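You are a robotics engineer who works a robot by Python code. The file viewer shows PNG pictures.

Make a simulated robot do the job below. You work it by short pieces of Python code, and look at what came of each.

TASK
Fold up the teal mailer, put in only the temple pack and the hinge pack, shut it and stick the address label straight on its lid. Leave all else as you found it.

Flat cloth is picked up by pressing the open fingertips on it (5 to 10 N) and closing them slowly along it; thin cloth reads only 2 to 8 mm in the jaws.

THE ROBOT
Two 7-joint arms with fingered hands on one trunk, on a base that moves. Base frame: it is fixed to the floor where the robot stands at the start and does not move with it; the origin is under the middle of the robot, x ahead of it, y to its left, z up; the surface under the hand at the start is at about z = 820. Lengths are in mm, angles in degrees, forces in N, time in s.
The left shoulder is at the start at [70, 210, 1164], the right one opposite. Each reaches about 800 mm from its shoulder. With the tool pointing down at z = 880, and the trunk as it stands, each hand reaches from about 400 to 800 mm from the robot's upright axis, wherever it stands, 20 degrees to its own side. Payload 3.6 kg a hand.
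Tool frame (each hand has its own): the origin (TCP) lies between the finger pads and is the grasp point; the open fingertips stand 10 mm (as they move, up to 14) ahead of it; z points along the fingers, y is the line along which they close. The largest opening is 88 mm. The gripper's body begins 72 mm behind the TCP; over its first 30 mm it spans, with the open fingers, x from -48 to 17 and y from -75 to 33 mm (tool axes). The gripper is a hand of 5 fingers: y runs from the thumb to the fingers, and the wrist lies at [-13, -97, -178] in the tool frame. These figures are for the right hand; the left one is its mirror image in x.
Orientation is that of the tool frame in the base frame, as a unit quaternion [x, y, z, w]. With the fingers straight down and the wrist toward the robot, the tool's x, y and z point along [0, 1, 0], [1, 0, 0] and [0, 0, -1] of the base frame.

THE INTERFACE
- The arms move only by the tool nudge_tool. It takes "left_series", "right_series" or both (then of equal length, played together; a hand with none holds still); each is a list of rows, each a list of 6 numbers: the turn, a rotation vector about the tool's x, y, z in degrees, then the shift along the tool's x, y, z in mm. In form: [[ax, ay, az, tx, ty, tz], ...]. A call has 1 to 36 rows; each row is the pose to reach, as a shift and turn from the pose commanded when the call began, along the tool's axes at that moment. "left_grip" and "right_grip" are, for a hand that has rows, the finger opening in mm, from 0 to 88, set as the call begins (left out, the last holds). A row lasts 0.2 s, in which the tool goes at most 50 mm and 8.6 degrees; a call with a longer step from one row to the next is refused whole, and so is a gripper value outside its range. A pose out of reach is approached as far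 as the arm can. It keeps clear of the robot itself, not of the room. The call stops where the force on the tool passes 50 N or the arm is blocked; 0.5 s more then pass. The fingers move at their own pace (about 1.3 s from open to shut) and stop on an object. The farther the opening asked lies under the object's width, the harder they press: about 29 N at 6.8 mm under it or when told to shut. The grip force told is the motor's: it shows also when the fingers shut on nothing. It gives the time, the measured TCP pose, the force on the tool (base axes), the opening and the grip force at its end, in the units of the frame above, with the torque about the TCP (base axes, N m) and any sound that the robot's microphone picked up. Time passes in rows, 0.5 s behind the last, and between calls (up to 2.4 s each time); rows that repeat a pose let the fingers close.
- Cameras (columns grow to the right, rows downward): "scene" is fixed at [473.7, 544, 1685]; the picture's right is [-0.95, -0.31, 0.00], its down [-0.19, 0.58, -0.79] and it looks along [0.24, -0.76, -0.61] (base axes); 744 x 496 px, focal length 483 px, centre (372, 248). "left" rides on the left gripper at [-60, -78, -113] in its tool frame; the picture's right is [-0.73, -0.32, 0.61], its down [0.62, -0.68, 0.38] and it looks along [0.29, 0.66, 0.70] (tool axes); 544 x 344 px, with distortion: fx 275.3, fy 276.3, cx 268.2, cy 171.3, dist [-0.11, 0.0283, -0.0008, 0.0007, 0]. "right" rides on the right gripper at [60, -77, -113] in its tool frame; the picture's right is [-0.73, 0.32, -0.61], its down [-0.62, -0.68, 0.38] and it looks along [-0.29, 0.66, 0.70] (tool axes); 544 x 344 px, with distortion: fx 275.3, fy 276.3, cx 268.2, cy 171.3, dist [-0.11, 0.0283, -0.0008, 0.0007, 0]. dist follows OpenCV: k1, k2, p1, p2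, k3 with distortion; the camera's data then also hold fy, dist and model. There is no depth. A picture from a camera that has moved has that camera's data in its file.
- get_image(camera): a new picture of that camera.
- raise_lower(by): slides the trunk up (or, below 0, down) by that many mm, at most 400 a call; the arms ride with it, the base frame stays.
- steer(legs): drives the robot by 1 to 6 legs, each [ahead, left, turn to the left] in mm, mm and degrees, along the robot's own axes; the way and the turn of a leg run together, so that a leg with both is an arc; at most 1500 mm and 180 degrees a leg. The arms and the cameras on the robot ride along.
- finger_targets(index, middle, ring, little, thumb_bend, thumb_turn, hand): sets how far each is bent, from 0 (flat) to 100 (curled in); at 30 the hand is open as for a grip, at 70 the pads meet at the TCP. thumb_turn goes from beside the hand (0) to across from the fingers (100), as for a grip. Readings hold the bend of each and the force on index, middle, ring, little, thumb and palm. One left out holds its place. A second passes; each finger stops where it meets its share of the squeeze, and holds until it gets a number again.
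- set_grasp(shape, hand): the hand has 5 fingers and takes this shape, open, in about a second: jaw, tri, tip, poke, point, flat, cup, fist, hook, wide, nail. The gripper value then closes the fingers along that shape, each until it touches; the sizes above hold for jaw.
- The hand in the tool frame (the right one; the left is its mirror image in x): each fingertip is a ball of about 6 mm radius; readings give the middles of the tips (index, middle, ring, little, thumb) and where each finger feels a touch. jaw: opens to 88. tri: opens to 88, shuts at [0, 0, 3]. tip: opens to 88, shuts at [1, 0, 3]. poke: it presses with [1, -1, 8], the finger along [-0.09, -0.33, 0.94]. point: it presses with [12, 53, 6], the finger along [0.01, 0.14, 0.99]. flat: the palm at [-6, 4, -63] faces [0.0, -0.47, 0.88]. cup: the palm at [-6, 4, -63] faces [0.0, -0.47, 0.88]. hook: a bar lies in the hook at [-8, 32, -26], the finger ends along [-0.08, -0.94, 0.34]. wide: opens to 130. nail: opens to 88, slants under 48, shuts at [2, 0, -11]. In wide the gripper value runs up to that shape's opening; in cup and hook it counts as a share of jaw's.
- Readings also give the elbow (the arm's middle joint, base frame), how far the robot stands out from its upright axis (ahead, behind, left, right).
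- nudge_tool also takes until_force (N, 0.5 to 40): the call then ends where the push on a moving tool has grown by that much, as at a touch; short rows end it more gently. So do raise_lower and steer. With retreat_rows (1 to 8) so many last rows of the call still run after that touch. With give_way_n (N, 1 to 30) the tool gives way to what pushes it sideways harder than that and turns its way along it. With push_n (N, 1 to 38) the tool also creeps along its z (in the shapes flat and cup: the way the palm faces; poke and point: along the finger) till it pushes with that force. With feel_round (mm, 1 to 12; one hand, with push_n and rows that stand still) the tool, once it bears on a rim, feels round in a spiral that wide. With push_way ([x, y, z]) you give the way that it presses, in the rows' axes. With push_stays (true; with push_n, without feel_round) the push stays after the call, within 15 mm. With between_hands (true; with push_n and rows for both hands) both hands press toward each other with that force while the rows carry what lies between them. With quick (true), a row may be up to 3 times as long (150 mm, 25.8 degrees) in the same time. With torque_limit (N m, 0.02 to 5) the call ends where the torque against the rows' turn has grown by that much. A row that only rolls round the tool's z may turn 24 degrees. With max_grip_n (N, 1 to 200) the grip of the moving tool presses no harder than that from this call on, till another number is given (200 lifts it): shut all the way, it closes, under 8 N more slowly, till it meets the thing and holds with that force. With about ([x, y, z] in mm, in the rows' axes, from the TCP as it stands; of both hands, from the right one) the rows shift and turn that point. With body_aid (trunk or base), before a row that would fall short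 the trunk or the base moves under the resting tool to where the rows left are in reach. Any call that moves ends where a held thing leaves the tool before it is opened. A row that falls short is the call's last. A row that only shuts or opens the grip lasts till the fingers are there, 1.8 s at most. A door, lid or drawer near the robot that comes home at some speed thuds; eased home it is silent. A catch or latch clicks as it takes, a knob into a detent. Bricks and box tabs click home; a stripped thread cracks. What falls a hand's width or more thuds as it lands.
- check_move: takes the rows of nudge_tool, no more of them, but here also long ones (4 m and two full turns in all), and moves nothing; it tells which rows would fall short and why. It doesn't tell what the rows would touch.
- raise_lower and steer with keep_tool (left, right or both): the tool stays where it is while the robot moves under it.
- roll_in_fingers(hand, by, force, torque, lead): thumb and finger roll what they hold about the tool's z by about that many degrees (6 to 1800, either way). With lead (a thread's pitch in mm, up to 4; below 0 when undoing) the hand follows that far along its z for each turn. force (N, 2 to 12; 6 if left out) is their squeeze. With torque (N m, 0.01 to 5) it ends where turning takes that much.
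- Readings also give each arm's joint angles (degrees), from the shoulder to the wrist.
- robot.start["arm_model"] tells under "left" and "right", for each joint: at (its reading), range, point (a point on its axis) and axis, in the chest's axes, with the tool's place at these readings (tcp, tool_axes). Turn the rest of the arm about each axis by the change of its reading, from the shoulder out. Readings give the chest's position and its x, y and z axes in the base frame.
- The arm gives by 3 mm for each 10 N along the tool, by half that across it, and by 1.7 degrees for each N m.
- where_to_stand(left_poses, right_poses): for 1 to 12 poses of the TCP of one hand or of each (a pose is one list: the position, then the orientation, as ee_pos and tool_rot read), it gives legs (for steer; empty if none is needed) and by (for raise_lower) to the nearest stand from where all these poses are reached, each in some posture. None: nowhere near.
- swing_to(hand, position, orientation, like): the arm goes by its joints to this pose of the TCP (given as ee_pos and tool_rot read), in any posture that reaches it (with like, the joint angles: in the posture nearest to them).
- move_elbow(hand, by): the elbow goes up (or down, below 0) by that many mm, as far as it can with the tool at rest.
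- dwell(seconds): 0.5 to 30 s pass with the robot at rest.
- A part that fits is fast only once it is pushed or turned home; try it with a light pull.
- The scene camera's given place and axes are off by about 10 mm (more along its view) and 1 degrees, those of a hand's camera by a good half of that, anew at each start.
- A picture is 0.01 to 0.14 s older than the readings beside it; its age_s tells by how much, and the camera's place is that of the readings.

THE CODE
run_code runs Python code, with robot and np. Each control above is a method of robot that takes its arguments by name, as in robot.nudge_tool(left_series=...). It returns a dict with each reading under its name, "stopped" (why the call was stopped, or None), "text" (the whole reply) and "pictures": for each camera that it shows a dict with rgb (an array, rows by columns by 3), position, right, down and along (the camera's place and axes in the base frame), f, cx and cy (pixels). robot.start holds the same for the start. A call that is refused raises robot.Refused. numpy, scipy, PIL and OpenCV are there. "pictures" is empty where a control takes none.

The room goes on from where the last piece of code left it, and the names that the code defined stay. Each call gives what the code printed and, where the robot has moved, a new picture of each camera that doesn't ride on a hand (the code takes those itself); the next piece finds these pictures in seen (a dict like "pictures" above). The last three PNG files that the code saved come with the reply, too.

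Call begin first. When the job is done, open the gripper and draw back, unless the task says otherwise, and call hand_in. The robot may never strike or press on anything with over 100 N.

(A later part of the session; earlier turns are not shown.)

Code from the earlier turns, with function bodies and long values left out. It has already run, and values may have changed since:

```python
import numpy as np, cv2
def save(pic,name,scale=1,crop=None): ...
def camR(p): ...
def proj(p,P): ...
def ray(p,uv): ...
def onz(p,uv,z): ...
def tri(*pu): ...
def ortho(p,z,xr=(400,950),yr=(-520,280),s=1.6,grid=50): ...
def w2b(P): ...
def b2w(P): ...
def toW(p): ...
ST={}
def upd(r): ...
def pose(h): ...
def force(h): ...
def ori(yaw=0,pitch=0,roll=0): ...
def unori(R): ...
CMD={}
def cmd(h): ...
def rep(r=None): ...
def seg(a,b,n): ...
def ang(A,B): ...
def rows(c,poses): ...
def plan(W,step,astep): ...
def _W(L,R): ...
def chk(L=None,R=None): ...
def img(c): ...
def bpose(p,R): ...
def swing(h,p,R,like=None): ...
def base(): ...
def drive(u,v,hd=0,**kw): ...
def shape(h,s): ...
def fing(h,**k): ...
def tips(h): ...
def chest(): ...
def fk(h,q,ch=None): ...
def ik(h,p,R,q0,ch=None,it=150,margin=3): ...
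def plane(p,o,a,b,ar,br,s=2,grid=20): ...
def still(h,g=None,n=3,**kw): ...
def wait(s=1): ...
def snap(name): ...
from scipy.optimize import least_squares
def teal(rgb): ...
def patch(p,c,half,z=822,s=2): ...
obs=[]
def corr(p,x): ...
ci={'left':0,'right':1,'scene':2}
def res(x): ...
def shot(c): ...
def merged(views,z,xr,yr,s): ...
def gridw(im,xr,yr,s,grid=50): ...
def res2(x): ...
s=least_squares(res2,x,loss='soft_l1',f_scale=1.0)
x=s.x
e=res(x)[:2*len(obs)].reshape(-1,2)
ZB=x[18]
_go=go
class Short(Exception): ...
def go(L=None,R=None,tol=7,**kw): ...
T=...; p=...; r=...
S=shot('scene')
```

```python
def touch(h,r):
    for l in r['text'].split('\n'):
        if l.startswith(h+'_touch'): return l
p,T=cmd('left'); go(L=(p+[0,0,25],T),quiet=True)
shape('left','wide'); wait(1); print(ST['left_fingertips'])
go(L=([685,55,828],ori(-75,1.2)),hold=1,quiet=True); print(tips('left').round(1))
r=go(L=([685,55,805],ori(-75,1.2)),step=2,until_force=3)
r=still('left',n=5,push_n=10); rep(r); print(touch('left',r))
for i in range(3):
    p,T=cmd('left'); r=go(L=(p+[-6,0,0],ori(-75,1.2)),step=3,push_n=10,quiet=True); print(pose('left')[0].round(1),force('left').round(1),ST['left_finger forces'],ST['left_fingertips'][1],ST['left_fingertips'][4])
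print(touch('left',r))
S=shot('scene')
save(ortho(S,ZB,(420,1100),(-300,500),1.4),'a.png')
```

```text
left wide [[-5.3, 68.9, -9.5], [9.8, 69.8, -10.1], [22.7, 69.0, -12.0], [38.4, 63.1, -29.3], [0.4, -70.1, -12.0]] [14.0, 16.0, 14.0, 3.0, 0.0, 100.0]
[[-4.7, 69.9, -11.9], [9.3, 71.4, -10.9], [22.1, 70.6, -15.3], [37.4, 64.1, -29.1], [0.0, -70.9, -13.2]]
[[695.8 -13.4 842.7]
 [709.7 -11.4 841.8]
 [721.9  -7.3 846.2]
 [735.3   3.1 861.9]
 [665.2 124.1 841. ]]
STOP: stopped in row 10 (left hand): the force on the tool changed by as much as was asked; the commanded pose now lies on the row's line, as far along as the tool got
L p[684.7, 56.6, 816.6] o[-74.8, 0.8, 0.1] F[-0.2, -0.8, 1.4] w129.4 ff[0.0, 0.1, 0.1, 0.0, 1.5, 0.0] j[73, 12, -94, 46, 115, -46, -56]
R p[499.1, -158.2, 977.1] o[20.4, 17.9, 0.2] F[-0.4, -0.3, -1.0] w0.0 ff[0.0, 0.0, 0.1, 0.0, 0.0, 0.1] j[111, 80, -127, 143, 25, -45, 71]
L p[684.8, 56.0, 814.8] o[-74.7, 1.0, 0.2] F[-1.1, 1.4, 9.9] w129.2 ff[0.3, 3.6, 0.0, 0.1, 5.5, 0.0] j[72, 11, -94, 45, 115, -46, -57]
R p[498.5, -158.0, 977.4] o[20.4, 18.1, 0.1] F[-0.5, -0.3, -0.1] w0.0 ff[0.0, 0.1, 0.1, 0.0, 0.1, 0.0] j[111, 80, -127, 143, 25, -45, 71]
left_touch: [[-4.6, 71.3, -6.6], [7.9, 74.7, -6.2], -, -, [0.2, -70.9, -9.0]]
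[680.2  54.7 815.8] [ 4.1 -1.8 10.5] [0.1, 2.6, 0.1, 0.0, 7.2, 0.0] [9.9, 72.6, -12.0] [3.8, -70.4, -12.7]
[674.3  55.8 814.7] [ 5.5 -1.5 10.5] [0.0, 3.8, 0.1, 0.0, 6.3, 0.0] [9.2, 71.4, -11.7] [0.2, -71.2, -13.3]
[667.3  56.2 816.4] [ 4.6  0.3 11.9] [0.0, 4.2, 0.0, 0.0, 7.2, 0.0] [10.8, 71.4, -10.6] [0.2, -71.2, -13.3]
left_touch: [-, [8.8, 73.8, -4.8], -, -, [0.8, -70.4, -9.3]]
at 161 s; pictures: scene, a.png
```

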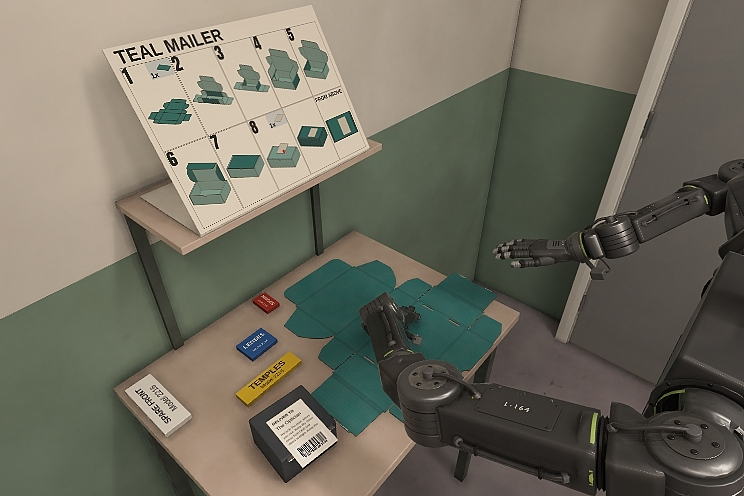

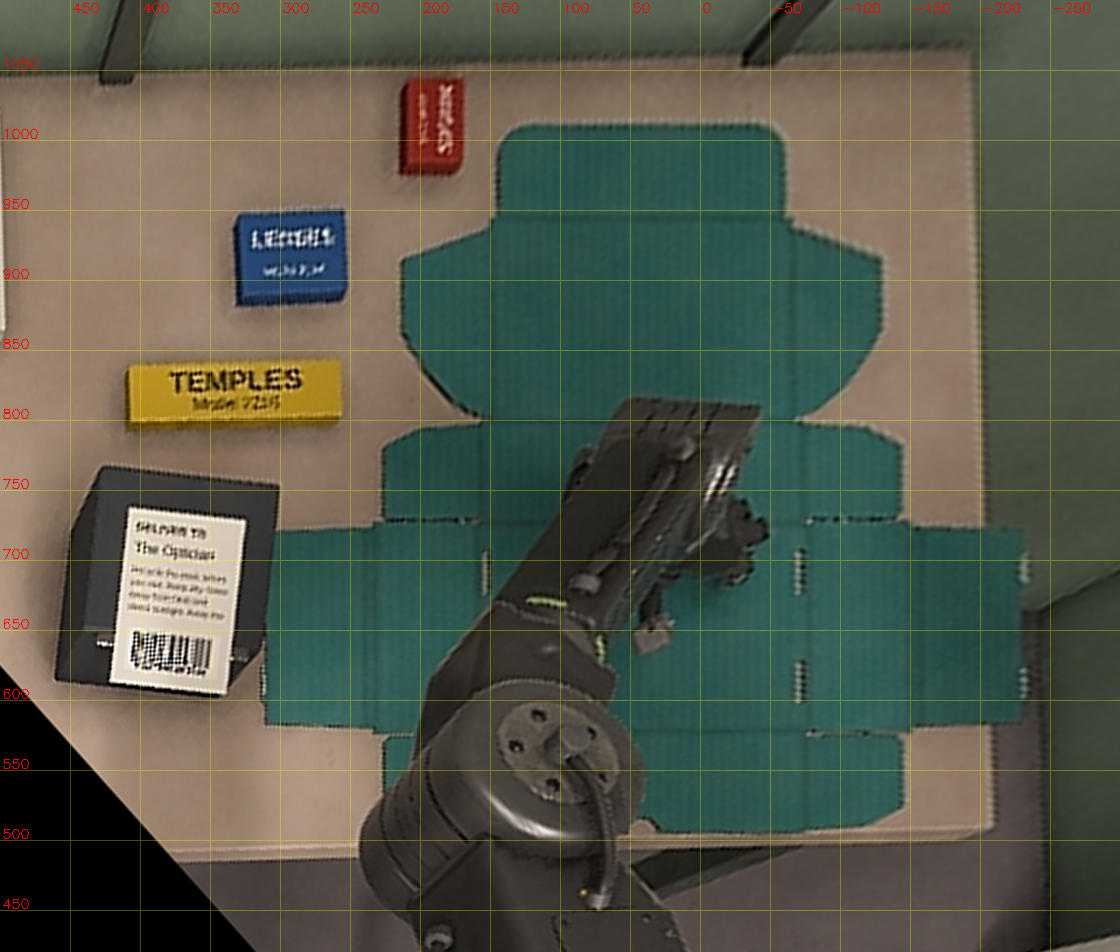

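```python
src=r'''
BX=dict(u=652.,v=41.,yaw=0.,z=821.5,F=0,B=0,LID=0,T=0,FL=0,FR=0,eFL=0,eFR=0,eBL=0,eBR=0,SL=0,SR=0,S2L=0,S2R=0,S3L=0,S3R=0)
def hinge(fr,o,d,th):
    """fr=(origin,ex,ey,n); o 2d hinge point, d 2d outward dir; child ex=outward, ey=n x ex"""
    O,ex,ey,n=fr; P=O+o[0]*ex+o[1]*ey; D=d[0]*ex+d[1]*ey; t=np.radians(th)
    e1=np.cos(t)*D+np.sin(t)*n; n1=-np.sin(t)*D+np.cos(t)*n
    return (P,e1,np.cross(n1,e1),n1)
def frames(B=None):
    B=B or BX; t=np.radians(B['yaw']); f={}
    f['base']=(np.array([B['u'],B['v'],B['z']]),np.array([np.cos(t),np.sin(t),0]),np.array([-np.sin(t),np.cos(t),0]),np.array([0,0,1.]))
    f['F']=hinge(f['base'],(-74.5,0),(-1,0),B['F']); f['B']=hinge(f['base'],(74.5,0),(1,0),B['B'])
    f['LID']=hinge(f['B'],(73.5,0),(1,0),B['LID']); f['T']=hinge(f['LID'],(145.5,0),(1,0),B['T'])
    for s,k in((1,'L'),(-1,'R')):
        f['F'+k]=hinge(f['LID'],(0,s*107.5),(0,s),B['F'+k])
        f['eB'+k]=hinge(f['B'],(0,s*115.5),(0,s),B['eB'+k]); f['eF'+k]=hinge(f['F'],(0,-s*115.5),(0,-s),B['eF'+k])
        f['S'+k]=hinge(f['base'],(0,s*117),(0,s),B['S'+k]); f['S2'+k]=hinge(f['S'+k],(75,0),(1,0),B['S2'+k]); f['S3'+k]=hinge(f['S2'+k],(7,0),(1,0),B['S3'+k])
    return f
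def rect(l,w): return [(0,-w),(l,-w),(l,w),(0,w)]
_ear=[(0,2),(69,2),(69,52),(46,66),(0,69)]; _fl=[(0,2),(14,4),(33,18),(50,40),(63,66),(63,118),(0,139)]
def _m(p,s): return [(a,s*b) for a,b in p]
POLY={'base':[(-74.5,-117),(74.5,-117),(74.5,117),(-74.5,117)],'F':[(0,-115.5),(72,-115.5),(72,-11),(64,-8),(61,0),(64,8),(72,11),(72,115.5),(0,115.5)],'B':rect(73.5,115.5),'LID':rect(145.5,107.5),
 'T':[(0,-102.5),(48,-102.5),(61,-97),(67,-83),(67,83),(61,97),(48,102.5),(0,102.5)],'FL':_m(_fl,-1),'FR':_fl,'eBL':_m(_ear,-1),'eBR':_ear,'eFL':_ear,'eFR':_m(_ear,-1)}
for k in'LR': POLY['S'+k]=rect(75,75.5); POLY['S2'+k]=rect(7,70.5); POLY['S3'+k]=[(0,-70.5),(70,-68.5),(70,68.5),(0,70.5)]
def pt(k,x,y,off=0,B=None):
    O,ex,ey,n=frames(B)[k]; return O+x*ex+y*ey+off*n
def polys(B=None):
    f=frames(B); return {k:f[k][0]+np.array(P)@np.array([f[k][1],f[k][2]]) for k,P in POLY.items()}
def dens(P,n=8): return np.concatenate([a+(b-a)*np.linspace(0,1,n,endpoint=False)[:,None] for a,b in zip(P,np.roll(P,-1,0))])
def over(p,s=2,crop=None,B=None,keys=None,col=(255,60,255),extra=None):
    a=p['rgb']; o=np.array([0,0])
    if crop: a=a[crop[1]:crop[3],crop[0]:crop[2]]; o=np.array(crop[:2])
    im=cv2.resize(np.ascontiguousarray(a),None,fx=s,fy=s,interpolation=cv2.INTER_CUBIC)
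    for k,P in polys(B).items():
        if keys is not None and k not in keys: continue
        Q=dens(P); d=Q-p['position']; ok=(d@p['along'])/np.linalg.norm(d,axis=1)>.55
        uv=((proj(p,Q)-o+.5)*s-.5)
        for i in range(len(Q)):
            j=(i+1)%len(Q)
            if ok[i] and ok[j]: cv2.line(im,tuple(np.round(uv[i]*8).astype(int).tolist()),tuple(np.round(uv[j]*8).astype(int).tolist()),col,1,cv2.LINE_AA,3)
    if extra is not None:
        for q in (proj(p,np.array(extra).reshape(-1,3))-o+.5)*s-.5: cv2.circle(im,tuple(np.round(q).astype(int).tolist()),3,(255,255,0),1)
    return im
def render(p,B,sc=2):
    H,Wd=p['rgb'].shape[:2]; m=np.zeros((H*sc,Wd*sc),np.uint8)
    for k,P in polys(B).items():
        Q=dens(P,4 if 'dist' in p else 1); d=Q-p['position']; ok=(d@p['along'])/np.linalg.norm(d,axis=1)>.35
        if ok.sum()<3: continue
        cv2.fillPoly(m,[np.round(((proj(p,Q[ok])+.5)*sc-.5)*16).astype(np.int32)],255,cv2.LINE_8,4)
    return cv2.resize(m,(Wd,H),interpolation=cv2.INTER_AREA)/255.
def masks(p):
    a=cv2.GaussianBlur(p['rgb'],(0,0),.6).astype(np.float32); r,g,b=a[...,0],a[...,1],a[...,2]
    t=((g-r)/(g+r+10)>0.15)&(b>r*1.1)&(g>b*.9); bg=(~t)&(a.max(-1)>95)&((r>g)|(g>b*1.12))
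    return t,bg
def fit(views,keys,B=None,steps=(4,2,1,.5)):
    B=dict(B or BX); ms=[masks(p) for p in views]
    def cost(B):
        c=0
        for p,(t,bg) in zip(views,ms):
            m=render(p,B); c+=(t*(1-m)).sum()+(bg*m).sum()
        return c
    c=cost(B)
    for st in steps:
        for it in range(12):
            imp=False
            for k in keys:
                h=st*(1 if k in'uvz' else .4 if k=='yaw' else 2)
                for sg in(1,-1):
                    B2=dict(B);B2[k]+=sg*h;c2=cost(B2)
                    if c2<c: B,c,imp=B2,c2,True;break
            if not imp:break
    print('fit',{k:round(B[k],1) for k in keys},round(c)); return B
def touch(h,r):
    for l in r['text'].split('\n'):
        if l.startswith(h+'_touch'): return l
def tcp_for(P,T,loc): return np.array(P,float)-T@np.array(loc,float)
'''
open('lib6.py','w').write(src); exec(src)
p,T=cmd('left'); go(L=(p+[0,0,20],T),quiet=True)
go(L=([640,250,930],ori(-20,0)),R=([620,-170,930],ori(20,0)))
shape('left','point'); shape('right','point'); wait(1)
S=shot('scene');L=shot('left');R=shot('right')
BX=fit([S,L,R],['u','v','yaw'])
save(over(S,3,(230,220,540,470)),'a.png'); save(over(L),'l.png'); save(over(R),'r.png')
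```

```text
L p[641.7, 251.0, 928.3] o[-19.7, -0.0, -0.4] F[-0.5, -0.2, -0.8] w128.9 ff[0.0, 0.0, 0.0, 0.0, 0.0, 0.0] j[99, 51, -115, 101, 67, -40, 43]
R p[619.5, -168.6, 929.7] o[19.9, 0.0, -0.2] F[-0.3, -0.1, -0.3] w0.0 ff[0.1, 0.0, 0.1, 0.0, 0.0, 0.0] j[105, 54, -123, 106, 64, -38, 47]
left point [[-11.3, 55.7, -0.8], [8.2, -6.6, -43.3], [21.1, -8.4, -48.2], [30.6, -7.7, -49.7], [-15.7, 28.3, -23.3]] [26.0, 96.0, 97.0, 95.0, 97.0, 57.0]
right point [[11.8, 56.7, -2.0], [-8.3, -5.5, -47.3], [-20.6, -8.9, -48.8], [-31.5, -8.8, -52.3], [15.7, 28.8, -23.2]] [25.0, 99.0, 97.0, 97.0, 96.0, 57.0]
fit {'u': 651.5, 'v': 41.5, 'yaw': -0.2} 4110
at 169 s; pictures: scene, a.png, l.png, r.png
```

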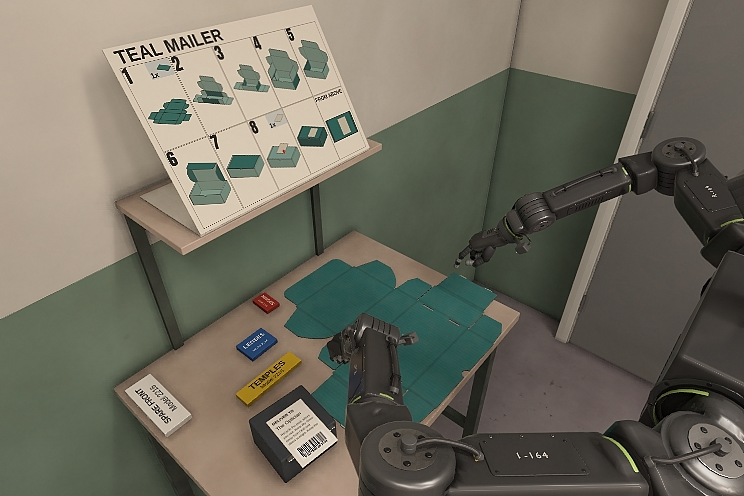

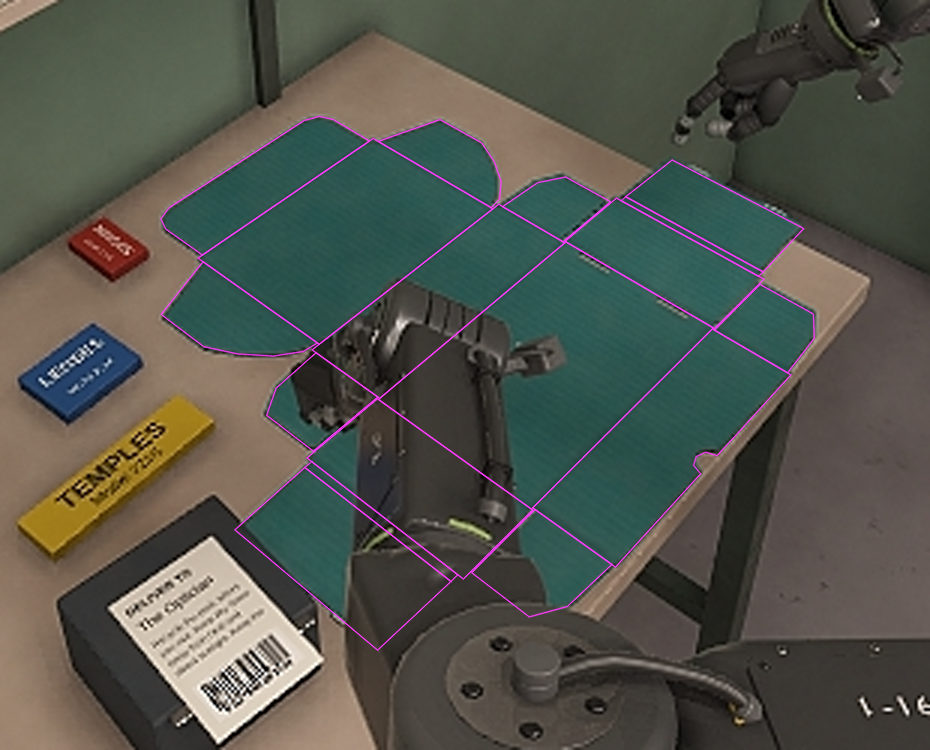

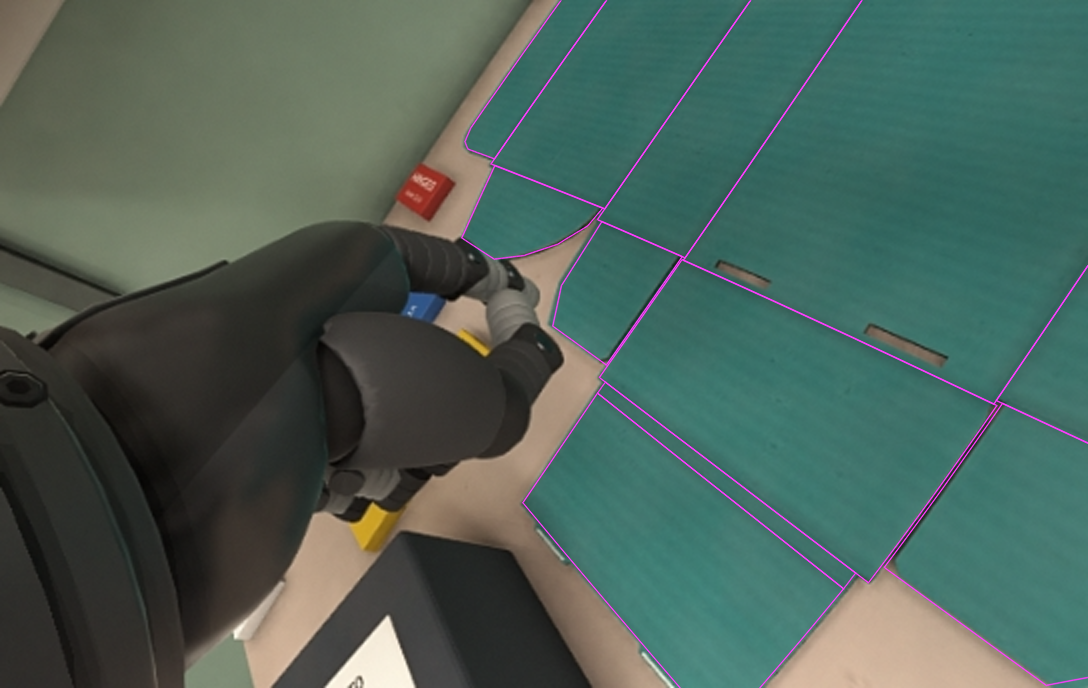

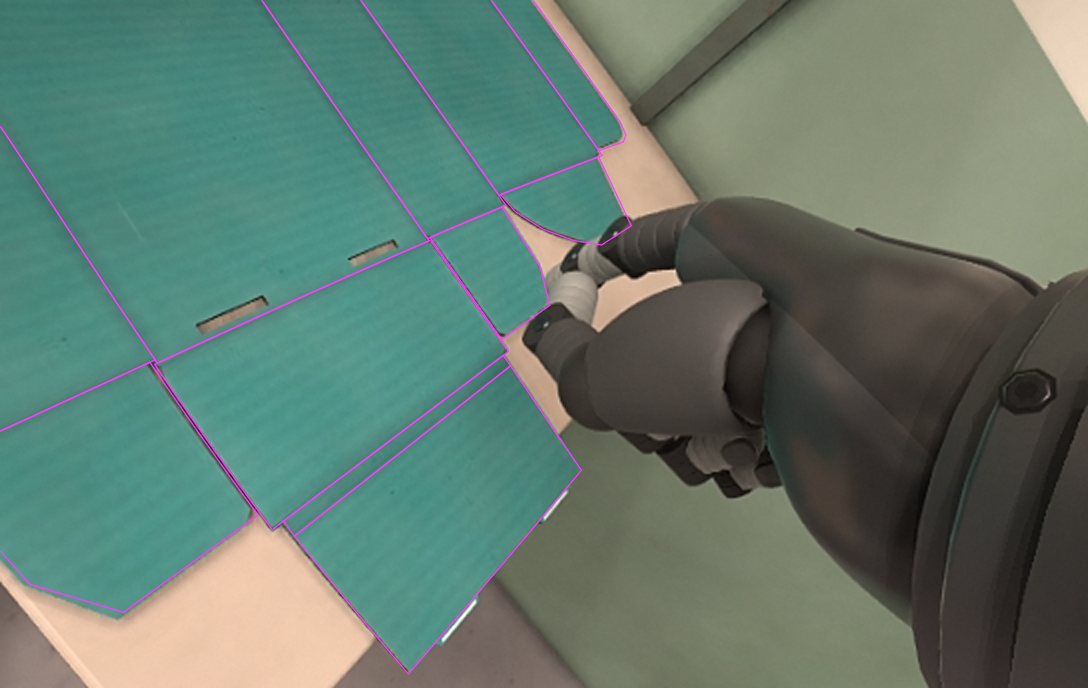

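```python
def ftip(h,i=0): return np.array(ST[h+'_fingertips'][i])
def at(h,P,T,i=0): return (tcp_for(P,T,ftip(h,i)),T)
TL=ori(5,0,0); TR=ori(0,0,0)
PL=np.array([738,250,845.]); PR=np.array([738,-168,845.])
chk(L=[at('left',PL+[0,0,60],TL),at('left',PL-[0,0,20],TL),at('left',PL-[50,0,20],TL)],R=[at('right',PR+[0,0,60],TR),at('right',PR-[0,0,20],TR),at('right',PR-[50,0,20],TR)])
go(L=[at('left',PL+[0,0,70],TL),at('left',PL,TL)],R=[at('right',PR+[0,0,70],TR),at('right',PR,TR)],hold=1)
r=go(L=at('left',PL-[0,0,25],TL),step=2,until_force=2); print(tips('left')[0].round(1),touch('left',r))
r=go(R=at('right',PR-[0,0,25],TR),step=2,until_force=2); print(tips('right')[0].round(1),touch('right',r))
L=shot('left');R=shot('right'); save(over(L),'l.png'); save(over(R),'r.png')
```

```text
every row is in reach
left fingertips at the last pose, as now bent (base frame): [[730.0, -52.0, 825.0], [680.0, -14.0, 873.0], [682.0, 0.0, 878.0], [686.0, 9.0, 881.0], [703.0, -46.0, 847.0]]
right fingertips at the last pose, as now bent (base frame): [[560.0, -435.0, 825.0], [499.0, -428.0, 873.0], [492.0, -440.0, 877.0], [487.0, -448.0, 881.0], [538.0, -420.0, 847.0]]
L p[682.3, 255.0, 846.9] o[4.9, 0.1, 0.2] F[0.5, -0.4, 0.0] w0.0 ff[0.0, 0.0, 0.1, 0.0, 0.0, 0.0] j[89, 39, -116, 87, 49, -46, 77]
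R p[684.7, -178.3, 847.7] o[0.0, -0.1, 0.1] F[0.1, 0.1, -0.2] w80.5 ff[0.0, 0.0, 0.0, 0.0, 0.0, 0.0] j[93, 41, -122, 87, 52, -39, 72]
STOP: stopped in row 13 (left hand): the force on the tool changed by as much as was asked; the commanded pose now lies on the row's line, as far along as the tool got
L p[685.1, 259.5, 824.7] o[5.2, 0.1, 0.1] F[0.4, 0.5, 0.1] w80.6 ff[0.5, 0.0, 0.0, 0.1, 0.0, 0.1] j[86, 38, -116, 84, 46, -44, 78]
R p[686.0, -177.7, 847.9] o[0.0, -0.1, 0.1] F[-0.1, 0.3, -0.9] w80.5 ff[0.0, 0.1, 0.1, 0.0, 0.0, 0.1] j[93, 41, -122, 87, 52, -39, 72]
[738.3 252.5 825.3] left_touch: [[-10.6, 53.4, 3.7], -, -, -, -]
STOP: stopped in row 14 (right hand): the force on the tool changed by as much as was asked; the commanded pose now lies on the row's line, as far along as the tool got
L p[685.0, 259.5, 825.1] o[5.2, 0.1, 0.1] F[-0.8, -0.0, 0.5] w80.6 ff[1.0, 0.1, 0.0, 0.0, 0.0, 0.0] j[86, 38, -116, 84, 46, -44, 78]
R p[684.8, -177.4, 824.7] o[0.0, 0.1, 0.1] F[0.2, 0.4, 1.4] w0.2 ff[1.1, 0.0, 0.0, 0.0, 0.0, 0.1] j[89, 40, -121, 85, 49, -38, 74]
[ 737.1 -166.8  824.8] right_touch: [[11.0, 52.6, 5.3], -, -, -, -]
at 177 s; pictures: scene, l.png, r.png
```

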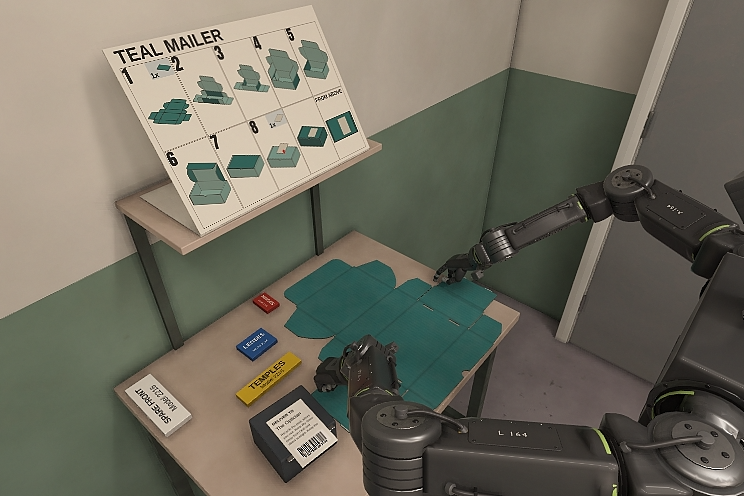

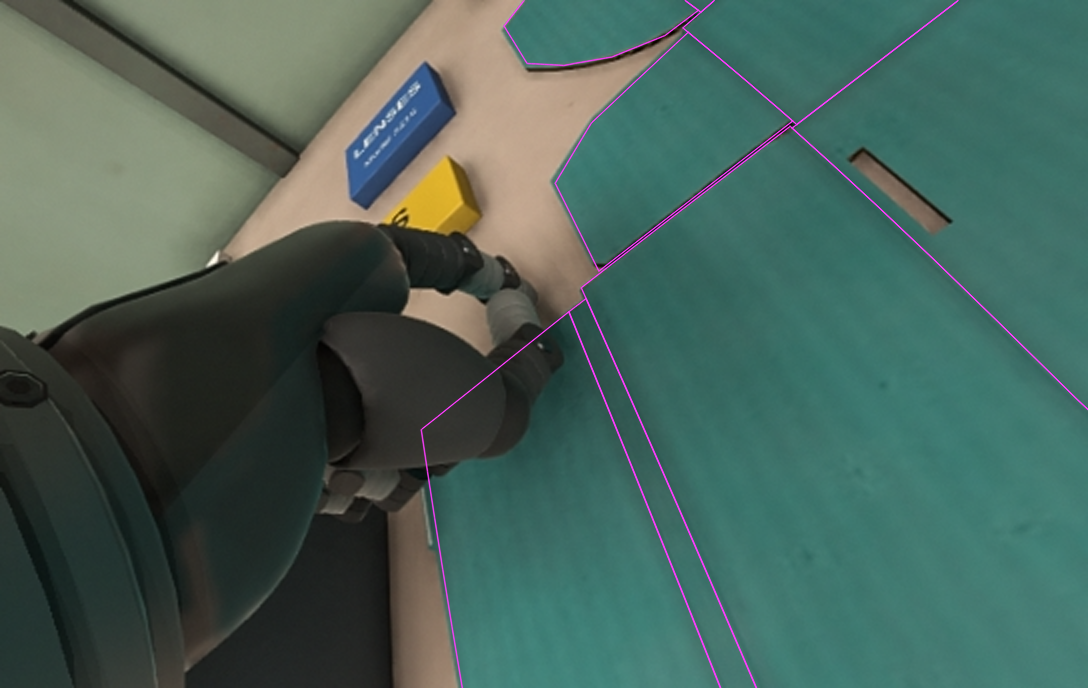

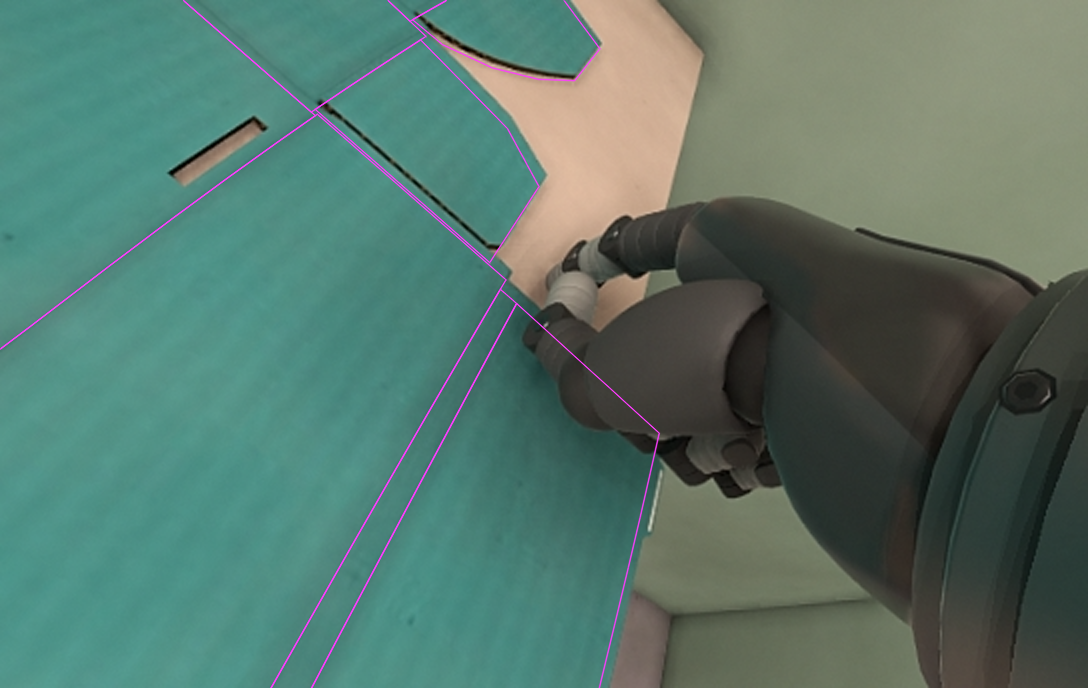

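```python
pl,Tl=pose('left'); pr,Tr=pose('right')
r=go(L=(pl+[-43,0,0],TL),R=(pr+[-41,0,0],TR),step=4,hold=1)
print(tips('left')[0].round(1),tips('right')[0].round(1))
pl,Tl=pose('left'); pr,Tr=pose('right')
go(L=[(pl+[4,0,3],TL),(pl+[4,-10,100],TL)],R=[(pr+[4,0,3],TR),(pr+[4,0,100],TR)],hold=1,quiet=True)
S=shot('scene');L=shot('left');R=shot('right')
BX['u']-=30; BX=fit([S,L,R],['u','v','yaw'])
save(over(S,3,(230,220,540,470)),'a.png')
```

```text
L p[642.0, 259.8, 825.0] o[5.4, 0.1, 0.2] F[1.2, -0.0, 0.5] w0.0 ff[1.1, 0.0, 0.0, 0.1, 0.1, 0.0] j[85, 44, -115, 96, 39, -49, 84]
R p[642.9, -179.2, 825.8] o[0.0, -0.1, -0.1] F[-0.8, -0.5, 0.8] w0.2 ff[0.8, 0.0, 0.0, 0.0, 0.0, 0.1] j[89, 46, -120, 96, 42, -43, 79]
[694.9 252.5 825.1] [ 695.5 -168.5  825.7]
fit {'u': 619.5, 'v': 41.5, 'yaw': 0.2} 4711
at 182 s; pictures: scene, a.png
```

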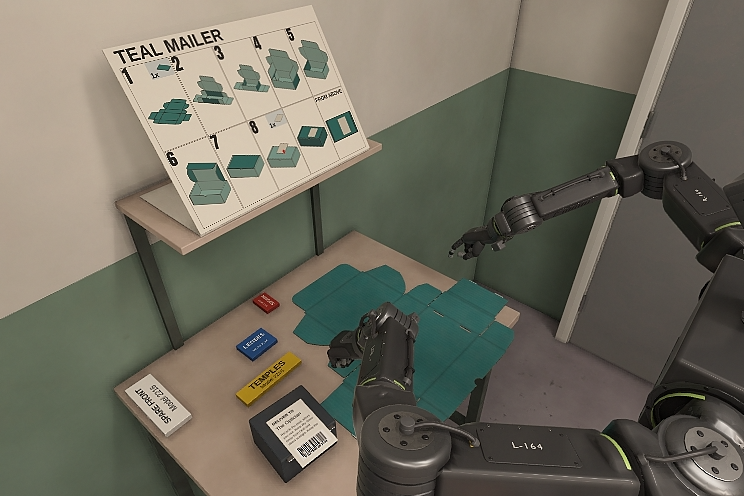

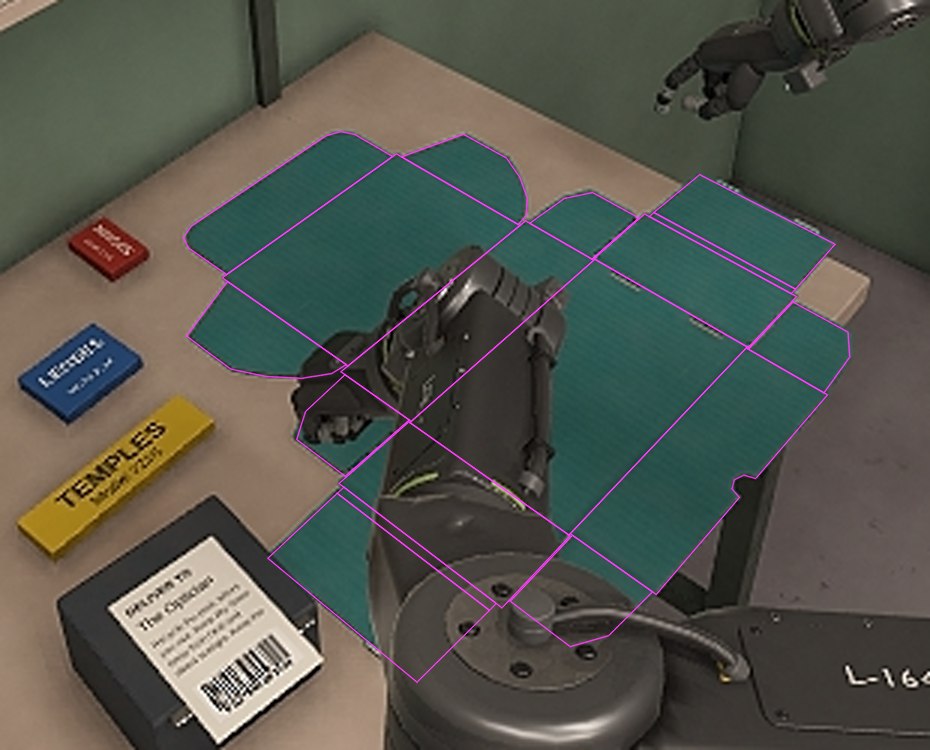

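```python
shape('left','wide'); shape('right','flat'); wait(1.5)
TH_=ori(-75,1.0)
go(L=[([635,100,900],ori(-60,1)),([635,55,828],TH_)],hold=1,quiet=True)
r=go(L=([635,55,805],TH_),step=2,until_force=3,quiet=True)
r=still('left',n=6,push_n=12,push_stays=True); rep(r)
TR=ori(35,28)
def fw(th,r=58,b=-45,off=-8.5): return pt('F',r,-b,off,dict(BX,F=th))
print(ST['right_fingertips'])
path=[fw(0,61)+[-25,-40,120],fw(0,61)+[-35,0,-12],fw(0,61)+[0,0,-12],fw(0,61),fw(45),fw(90,55),fw(120,55)]
print(np.round(path))
chk(R=[at('right',P,TR,1) for P in path])
```

```text
left wide [[-5.6, 70.2, -11.7], [9.2, 68.9, -9.6], [22.1, 61.8, -9.5], [39.4, 59.4, -23.8], [-2.3, -68.0, -10.2]] [13.0, 17.0, 20.0, 13.0, 0.0, 81.0]
right flat [[10.0, 79.8, -19.1], [-9.0, 83.2, -10.2], [-26.4, 74.1, -13.8], [-46.7, 57.2, -24.2], [34.5, 46.2, -40.4]] [1.0, 5.0, 9.0, 12.0, 35.0, 15.0]
STOP: stopped in row 10 (left hand): the force on the tool changed by as much as was asked; the commanded pose now lies on the row's line, as far along as the tool got
L p[636.0, 54.2, 815.9] o[-75.1, 0.9, 0.3] F[-1.8, -0.1, 1.6] w129.9 ff[0.0, 0.1, 0.0, 0.1, 0.9, 0.0] j[76, 21, -101, 69, 108, -37, -40]
R p[649.5, -180.2, 925.8] o[0.1, -0.3, 0.0] F[-0.8, 0.3, 0.0] w80.7 ff[0.1, 0.0, 0.0, 0.1, 0.0, 0.0] j[103, 49, -120, 102, 57, -49, 69]
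L p[635.6, 54.4, 814.2] o[-74.9, 1.0, 0.5] F[0.1, 1.8, 13.7] w129.7 ff[0.0, 5.2, 0.0, 0.1, 7.6, 0.0] j[75, 21, -100, 68, 108, -37, -41]
R p[648.3, -180.5, 926.3] o[0.1, -0.3, 0.0] F[-0.7, -0.1, 1.0] w80.7 ff[0.0, 0.0, 0.0, 0.1, 0.1, 0.1] j[103, 49, -120, 102, 57, -49, 69]
[[10.2, 80.4, -20.8], [-9.1, 88.6, -15.7], [-27.0, 82.5, -20.9], [-46.2, 63.6, -30.4], [33.7, 47.2, -39.8]]
[[459. -44. 933.]
 [449.  -4. 801.]
 [484.  -4. 801.]
 [484.  -4. 813.]
 [498.  -4. 857.]
 [537.  -4. 876.]
 [565.  -4. 873.]]
right hand would fall short: row 1 (row 1: joint 4 at its end (1 is at the shoulder); short by 60.0 mm and 9.0 degrees; another posture of the arm reaches the last pose; with body_aid the robot looks for a place from which the rows are in reach)
right fingertips at the last pose, as now bent (base frame): [[503.0, -216.0, 874.0], [515.0, -233.0, 873.0], [511.0, -252.0, 873.0], [493.0, -275.0, 873.0], [460.0, -200.0, 874.0]]
at 193 s; pictures: scene
```

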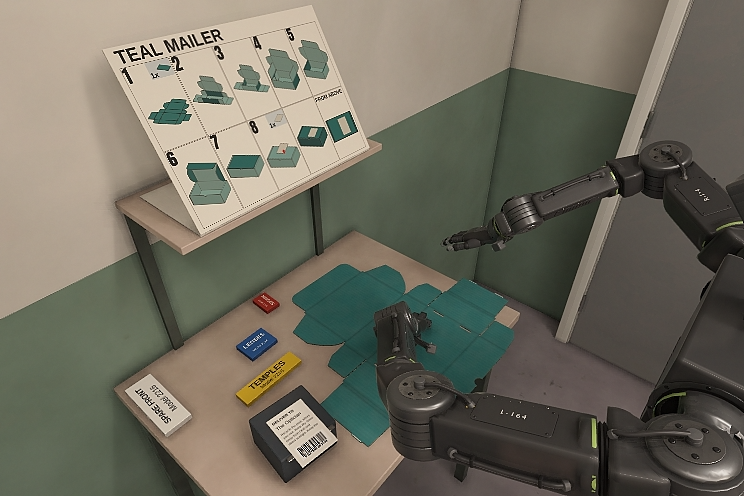

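```python
def sim(h,poses,ch=None,q0=None,v=True):
    q=np.array(q0 if q0 is not None else ST[h+'_joint angles'],float); worst=0;Q=[]
    for p,T in poses:
        q,e=ik(h,np.array(p,float),T,q,ch); worst=max(worst,e); Q.append(q)
        if v:
            pts=fk(h,q,ch)[2]; print(np.round(p),q.round(),round(e,1),'elb',pts[3].round(),'wr',pts[5].round())
    return worst,np.array(Q)
c,C=chest(); print(c)
for du in (0,-50):
  for yaw,pit in ((35,28),(50,25),(60,15),(35,5)):
    T=ori(yaw,pit); w,Q=sim('right',[at('right',P,T,1) for P in path],(c+[du,0,0],C),v=False); print(du,yaw,pit,round(w,1),Q.min(0).round(),Q.max(0).round())
```

```text
[  68.13145678   43.90756879 1170.7       ]
0 35 28 28.8 [  41.   52. -114.  120.  -54.  -53.   97.] [  60.   72. -109.  141.  -29.  -42.  106.]
0 50 25 4.1 [  44.   58. -114.  117.  -55.  -28.   81.] [  69.   81. -106.  141.  -23.  -17.  105.]
0 60 15 0.0 [  48.   55. -144.  114.    1.  -15.   21.] [ 110.   78. -101.  140.   46.   -6.   49.]
0 35 5 62.0 [  64.   50. -124.  129.   -8.  -60.   65.] [  95.   64. -118.  141.   32.  -43.   85.]
-50 35 28 0.0 [  52.   48. -120.  114.  -49.  -51.   96.] [  72.   69. -116.  141.  -28.  -37.  112.]
-50 50 25 0.0 [  31.   54. -106.  107.  -37.  -16.   70.] [ 68.  76. -85. 134.  -6. -10.  85.]
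-50 60 15 0.1 [  54.   46. -144.  103.   21.  -12.   19.] [ 112.   69. -101.  130.   56.    2.   39.]
-50 35 5 21.2 [  69.   46. -123.  119.    0.  -53.   67.] [  98.   63. -119.  141.   32.  -39.   84.]
at 193 s; pictures: none, as the robot has not moved
```

```python
def hold_base(P,T=None,h='left',n=12,z0=828):
    T=TH_ if T is None else T
    go(**{h[0].upper():([P[0],P[1],z0],T)},hold=1,quiet=True)
    r=_go(**{h[0].upper():([P[0],P[1],z0-24],T)},step=2,until_force=3,quiet=True)
    r=still(h,n=6,push_n=n,push_stays=True); rep(r)
go(L=([635,55,850],TH_),quiet=True)
drive(12,40,0,keep_tool='both')
hold_base([635,55])
TR=ori(42,25)
path=[fw(0,61)+[-15,-80,110],fw(0,61)+[-35,-30,30],fw(0,61)+[-35,0,-14],fw(0,61)+[-3,0,-14]]
chk(R=[at('right',P,TR,1) for P in path])
go(R=[at('right',P,TR,1) for P in path],hold=1); print(tips('right').round(1))
R=shot('right'); save(over(R),'r.png')
```

```text
L p[636.2, 55.5, 849.5] o[-75.2, 1.1, -0.3] F[-0.0, 0.1, 0.3] w129.6 ff[0.0, 0.1, 0.1, 0.0, 0.1, 0.0] j[76, 16, -92, 52, 113, -49, -51]
R p[649.1, -180.0, 924.8] o[0.1, -0.5, 0.1] F[1.1, -1.0, -0.6] w80.7 ff[0.0, 0.1, 0.0, 0.0, 0.0, 0.0] j[100, 41, -117, 87, 65, -46, 61]
base (array([12.1682604 , 39.78923773]), 0.1999999999999993)
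STOP: stopped in row 9 (left hand): the force on the tool changed by as much as was asked; the commanded pose now lies on the row's line, as far along as the tool got
L p[634.1, 55.8, 815.7] o[-74.9, 0.9, -0.2] F[-0.4, 0.6, 1.6] w129.5 ff[0.0, 0.7, 0.0, 0.0, 0.5, 0.0] j[72, 14, -91, 47, 112, -48, -55]
R p[649.4, -179.5, 925.5] o[0.1, -0.4, 0.1] F[-0.2, 1.0, 1.0] w80.7 ff[0.0, 0.0, 0.1, 0.1, 0.0, 0.0] j[100, 41, -117, 87, 65, -46, 61]
L p[635.9, 55.2, 815.9] o[-74.9, 1.2, -0.0] F[-1.2, 2.6, 13.8] w129.6 ff[0.1, 6.9, 0.0, 0.0, 6.2, 0.1] j[71, 13, -90, 46, 112, -48, -56]
R p[647.9, -180.8, 925.7] o[0.1, -0.3, -0.1] F[0.5, -1.2, -0.1] w80.7 ff[0.1, 0.1, 0.0, 0.0, 0.0, 0.1] j[100, 41, -117, 87, 65, -46, 61]
every row is in reach
right fingertips at the last pose, as now bent (base frame): [[424.0, -183.0, 801.0], [438.0, -199.0, 800.0], [436.0, -218.0, 801.0], [422.0, -243.0, 802.0], [379.0, -173.0, 804.0]]
L p[635.9, 55.0, 816.3] o[-75.1, 1.2, 0.3] F[-0.6, 1.1, 12.0] w129.4 ff[0.0, 5.6, 0.0, 0.0, 6.9, 0.0] j[72, 13, -91, 46, 113, -47, -56]
R p[417.7, -45.3, 747.5] o[42.2, 24.7, 0.1] F[0.1, 0.4, -0.6] w80.7 ff[0.0, 0.0, 0.0, 0.0, 0.0, 0.0] j[48, 52, -105, 113, -40, -31, 99]
[[458.6   5.4 800.1]
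 [478.7  -2.5 798.8]
 [485.  -20.9 801. ]
 [482.2 -49.4 801.7]
 [414.6  -2.8 803.5]]
at 205 s; pictures: scene, r.png
```

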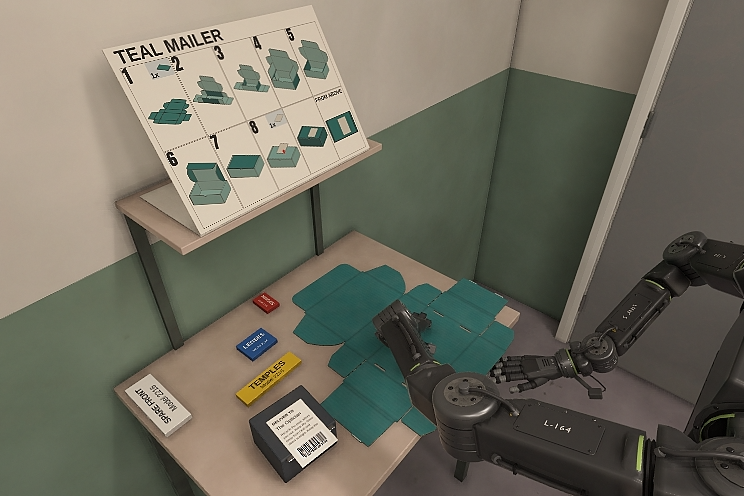

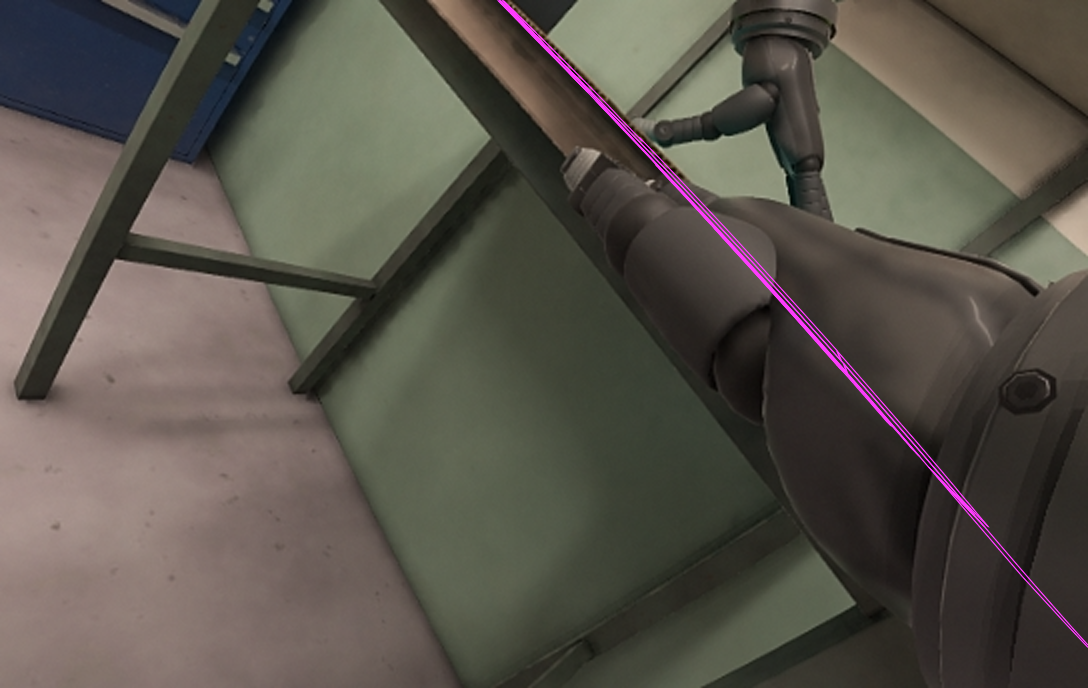

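```python
def rd(h,tag=''): print(tag,'F',force(h).round(1),'ff',ST[h+'_finger forces'],'| other',force('left' if h=='right' else 'right').round(1))
for th in (0,10,20,30,45,60):
    r=go(R=at('right',fw(th,59,-62),TR,2),step=6,quiet=True); rd('right',th)
print(touch('right',r))
S=shot('scene');L=shot('left'); BX['F']=60
save(over(S,3,(230,220,540,470)),'a.png'); save(over(L),'l.png')
```

```text
0 F [-1.6  0.3 -1.3] ff [0.0, 0.0, 1.9, 0.0, 0.1, 0.0] | other [-0.9 -0.5 10.7]
10 F [-0.4  1.  -2.3] ff [0.0, 0.6, 0.0, 1.6, 0.1, 0.0] | other [ 0.  -0.1 12. ]
20 F [ 0.6 -0.7 -4.3] ff [0.1, 0.0, 1.8, 1.5, 0.0, 0.0] | other [ 0.5  0.1 13.6]
30 F [-2.2 -1.6 -4.2] ff [0.1, 0.0, 0.8, 3.8, 0.0, 0.0] | other [-0.5  0.6 13.7]
45 F [-4.  -0.3 -3.3] ff [0.0, 0.0, 0.2, 4.6, 0.0, 0.1] | other [ 2.2 -2.1 12.4]
60 F [-3.1 -0.5 -4.7] ff [0.1, 0.0, 0.9, 4.4, 0.0, 0.1] | other [ 2.8 -0.5 13.8]
right_touch: [-, -, [-31.0, 86.2, -17.8], [-50.7, 68.2, -30.3], -]
at 212 s; pictures: scene, a.png, l.png
```

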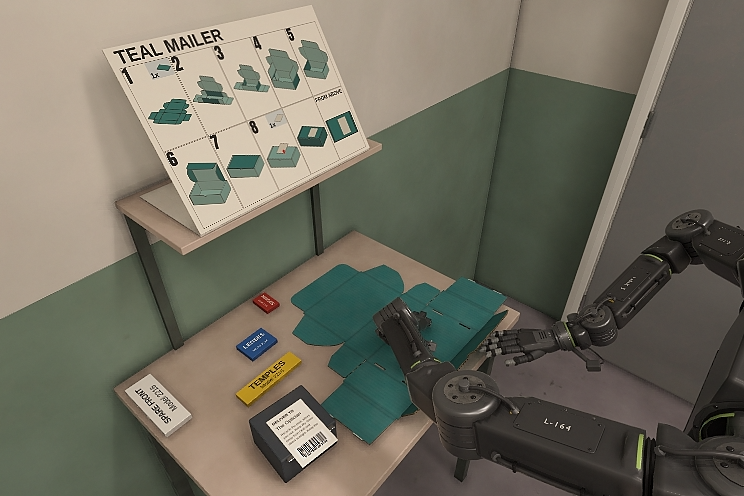

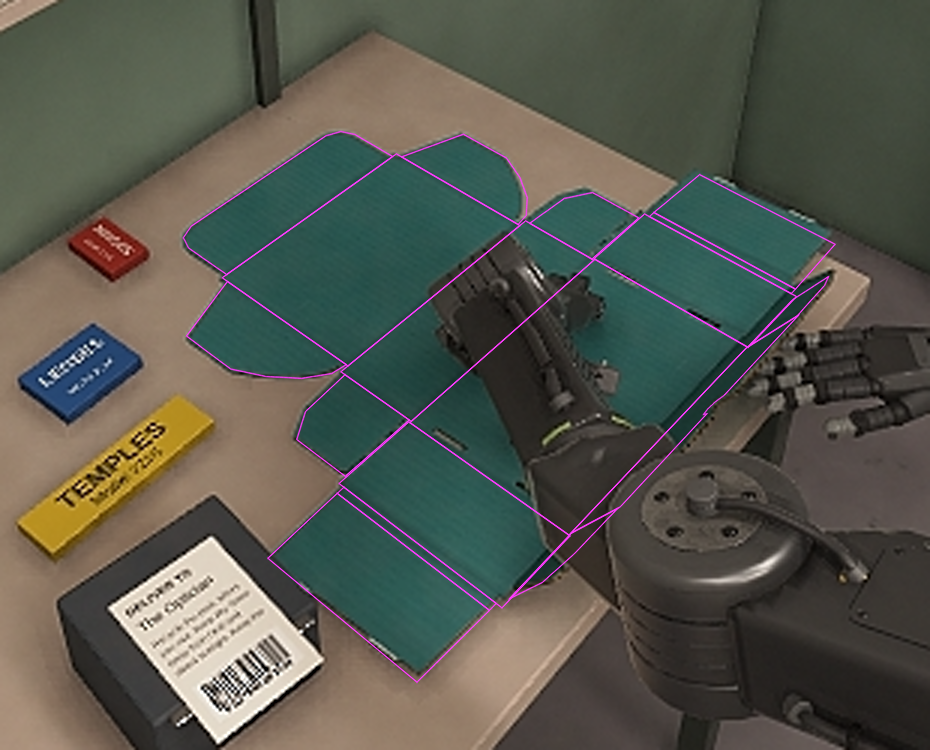

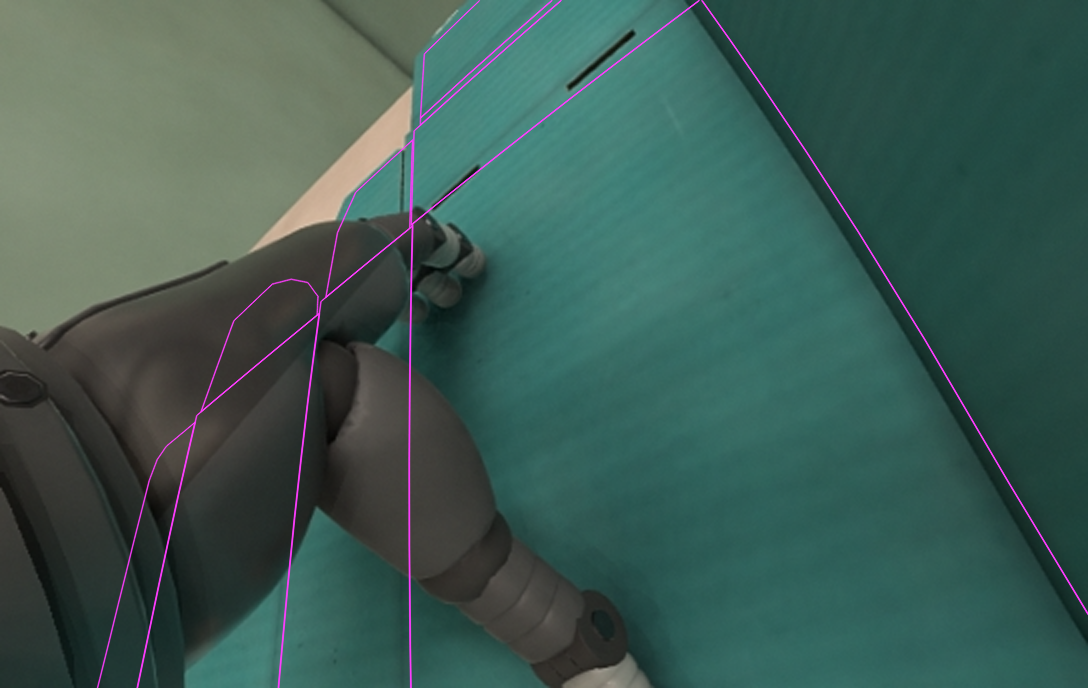

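```python
r=still('left',n=8,push_n=22,push_stays=True); rep(r)
for th in (75,90,105):
    r=go(R=at('right',fw(th,57,-62),TR,2),step=6,quiet=True); rd('right',th)
S=shot('scene'); BX['F']=105; save(over(S,3,(230,220,540,470)),'l.png')
for th in (95,85,75,65,55):
    r=go(R=at('right',fw(th,57,-62),TR,2),step=6,quiet=True); rd('right',th)
S=shot('scene');R=shot('right');L=shot('left'); BX['F']=80; BX=fit([S,L,R],['F','u','v','yaw'])
save(over(S,3,(230,220,540,470)),'a.png'); save(over(R),'r.png')
```

```text
L p[636.6, 54.7, 815.4] o[-74.8, 1.2, 0.4] F[2.1, -0.1, 22.5] w129.8 ff[0.1, 11.2, 0.0, 0.0, 11.7, 0.1] j[71, 13, -91, 45, 113, -47, -57]
R p[441.9, -45.7, 819.9] o[41.8, 25.1, 0.0] F[-2.5, -0.9, -1.6] w80.7 ff[0.0, 0.0, 3.4, 0.1, 0.0, 0.1] j[61, 56, -107, 122, -22, -32, 90]
75 F [-4.9  0.2 -0.4] ff [0.1, 0.0, 5.1, 0.1, 0.0, 0.0] | other [-0.3  0.7 21.8]
90 F [-3.1  0.8 -0.3] ff [0.1, 0.0, 4.6, 0.0, 0.0, 0.0] | other [ 0.9  0.5 21.9]
105 F [-2.   0.3  0.2] ff [0.0, 0.1, 4.2, 0.0, 0.0, 0.1] | other [ 0.4  0.7 21.3]
95 F [-2.2 -1.   0.5] ff [0.1, 0.1, 2.5, 0.1, 0.0, 0.1] | other [ 0.7  1.2 20.9]
85 F [-0.7  0.7 -0.4] ff [0.0, 0.0, 1.6, 0.0, 0.0, 0.0] | other [ 0.5  0.4 21.1]
75 F [-0.1  0.1 -1.3] ff [0.0, 0.1, 1.3, 0.1, 0.0, 0.0] | other [ 0.2  0.3 21.4]
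65 F [-0.7 -0.5 -0.1] ff [0.0, 0.0, 0.0, 0.0, 0.0, 0.0] | other [ 0.4  2.  22.7]
55 F [-0.2  0.1 -0.6] ff [0.1, 0.1, 0.0, 0.0, 0.0, 0.1] | other [-0.5  0.6 22.1]
fit {'F': 66, 'u': 622.0, 'v': 39.5, 'yaw': 1.0} 5820
at 225 s; pictures: scene, l.png, a.png, r.png
```

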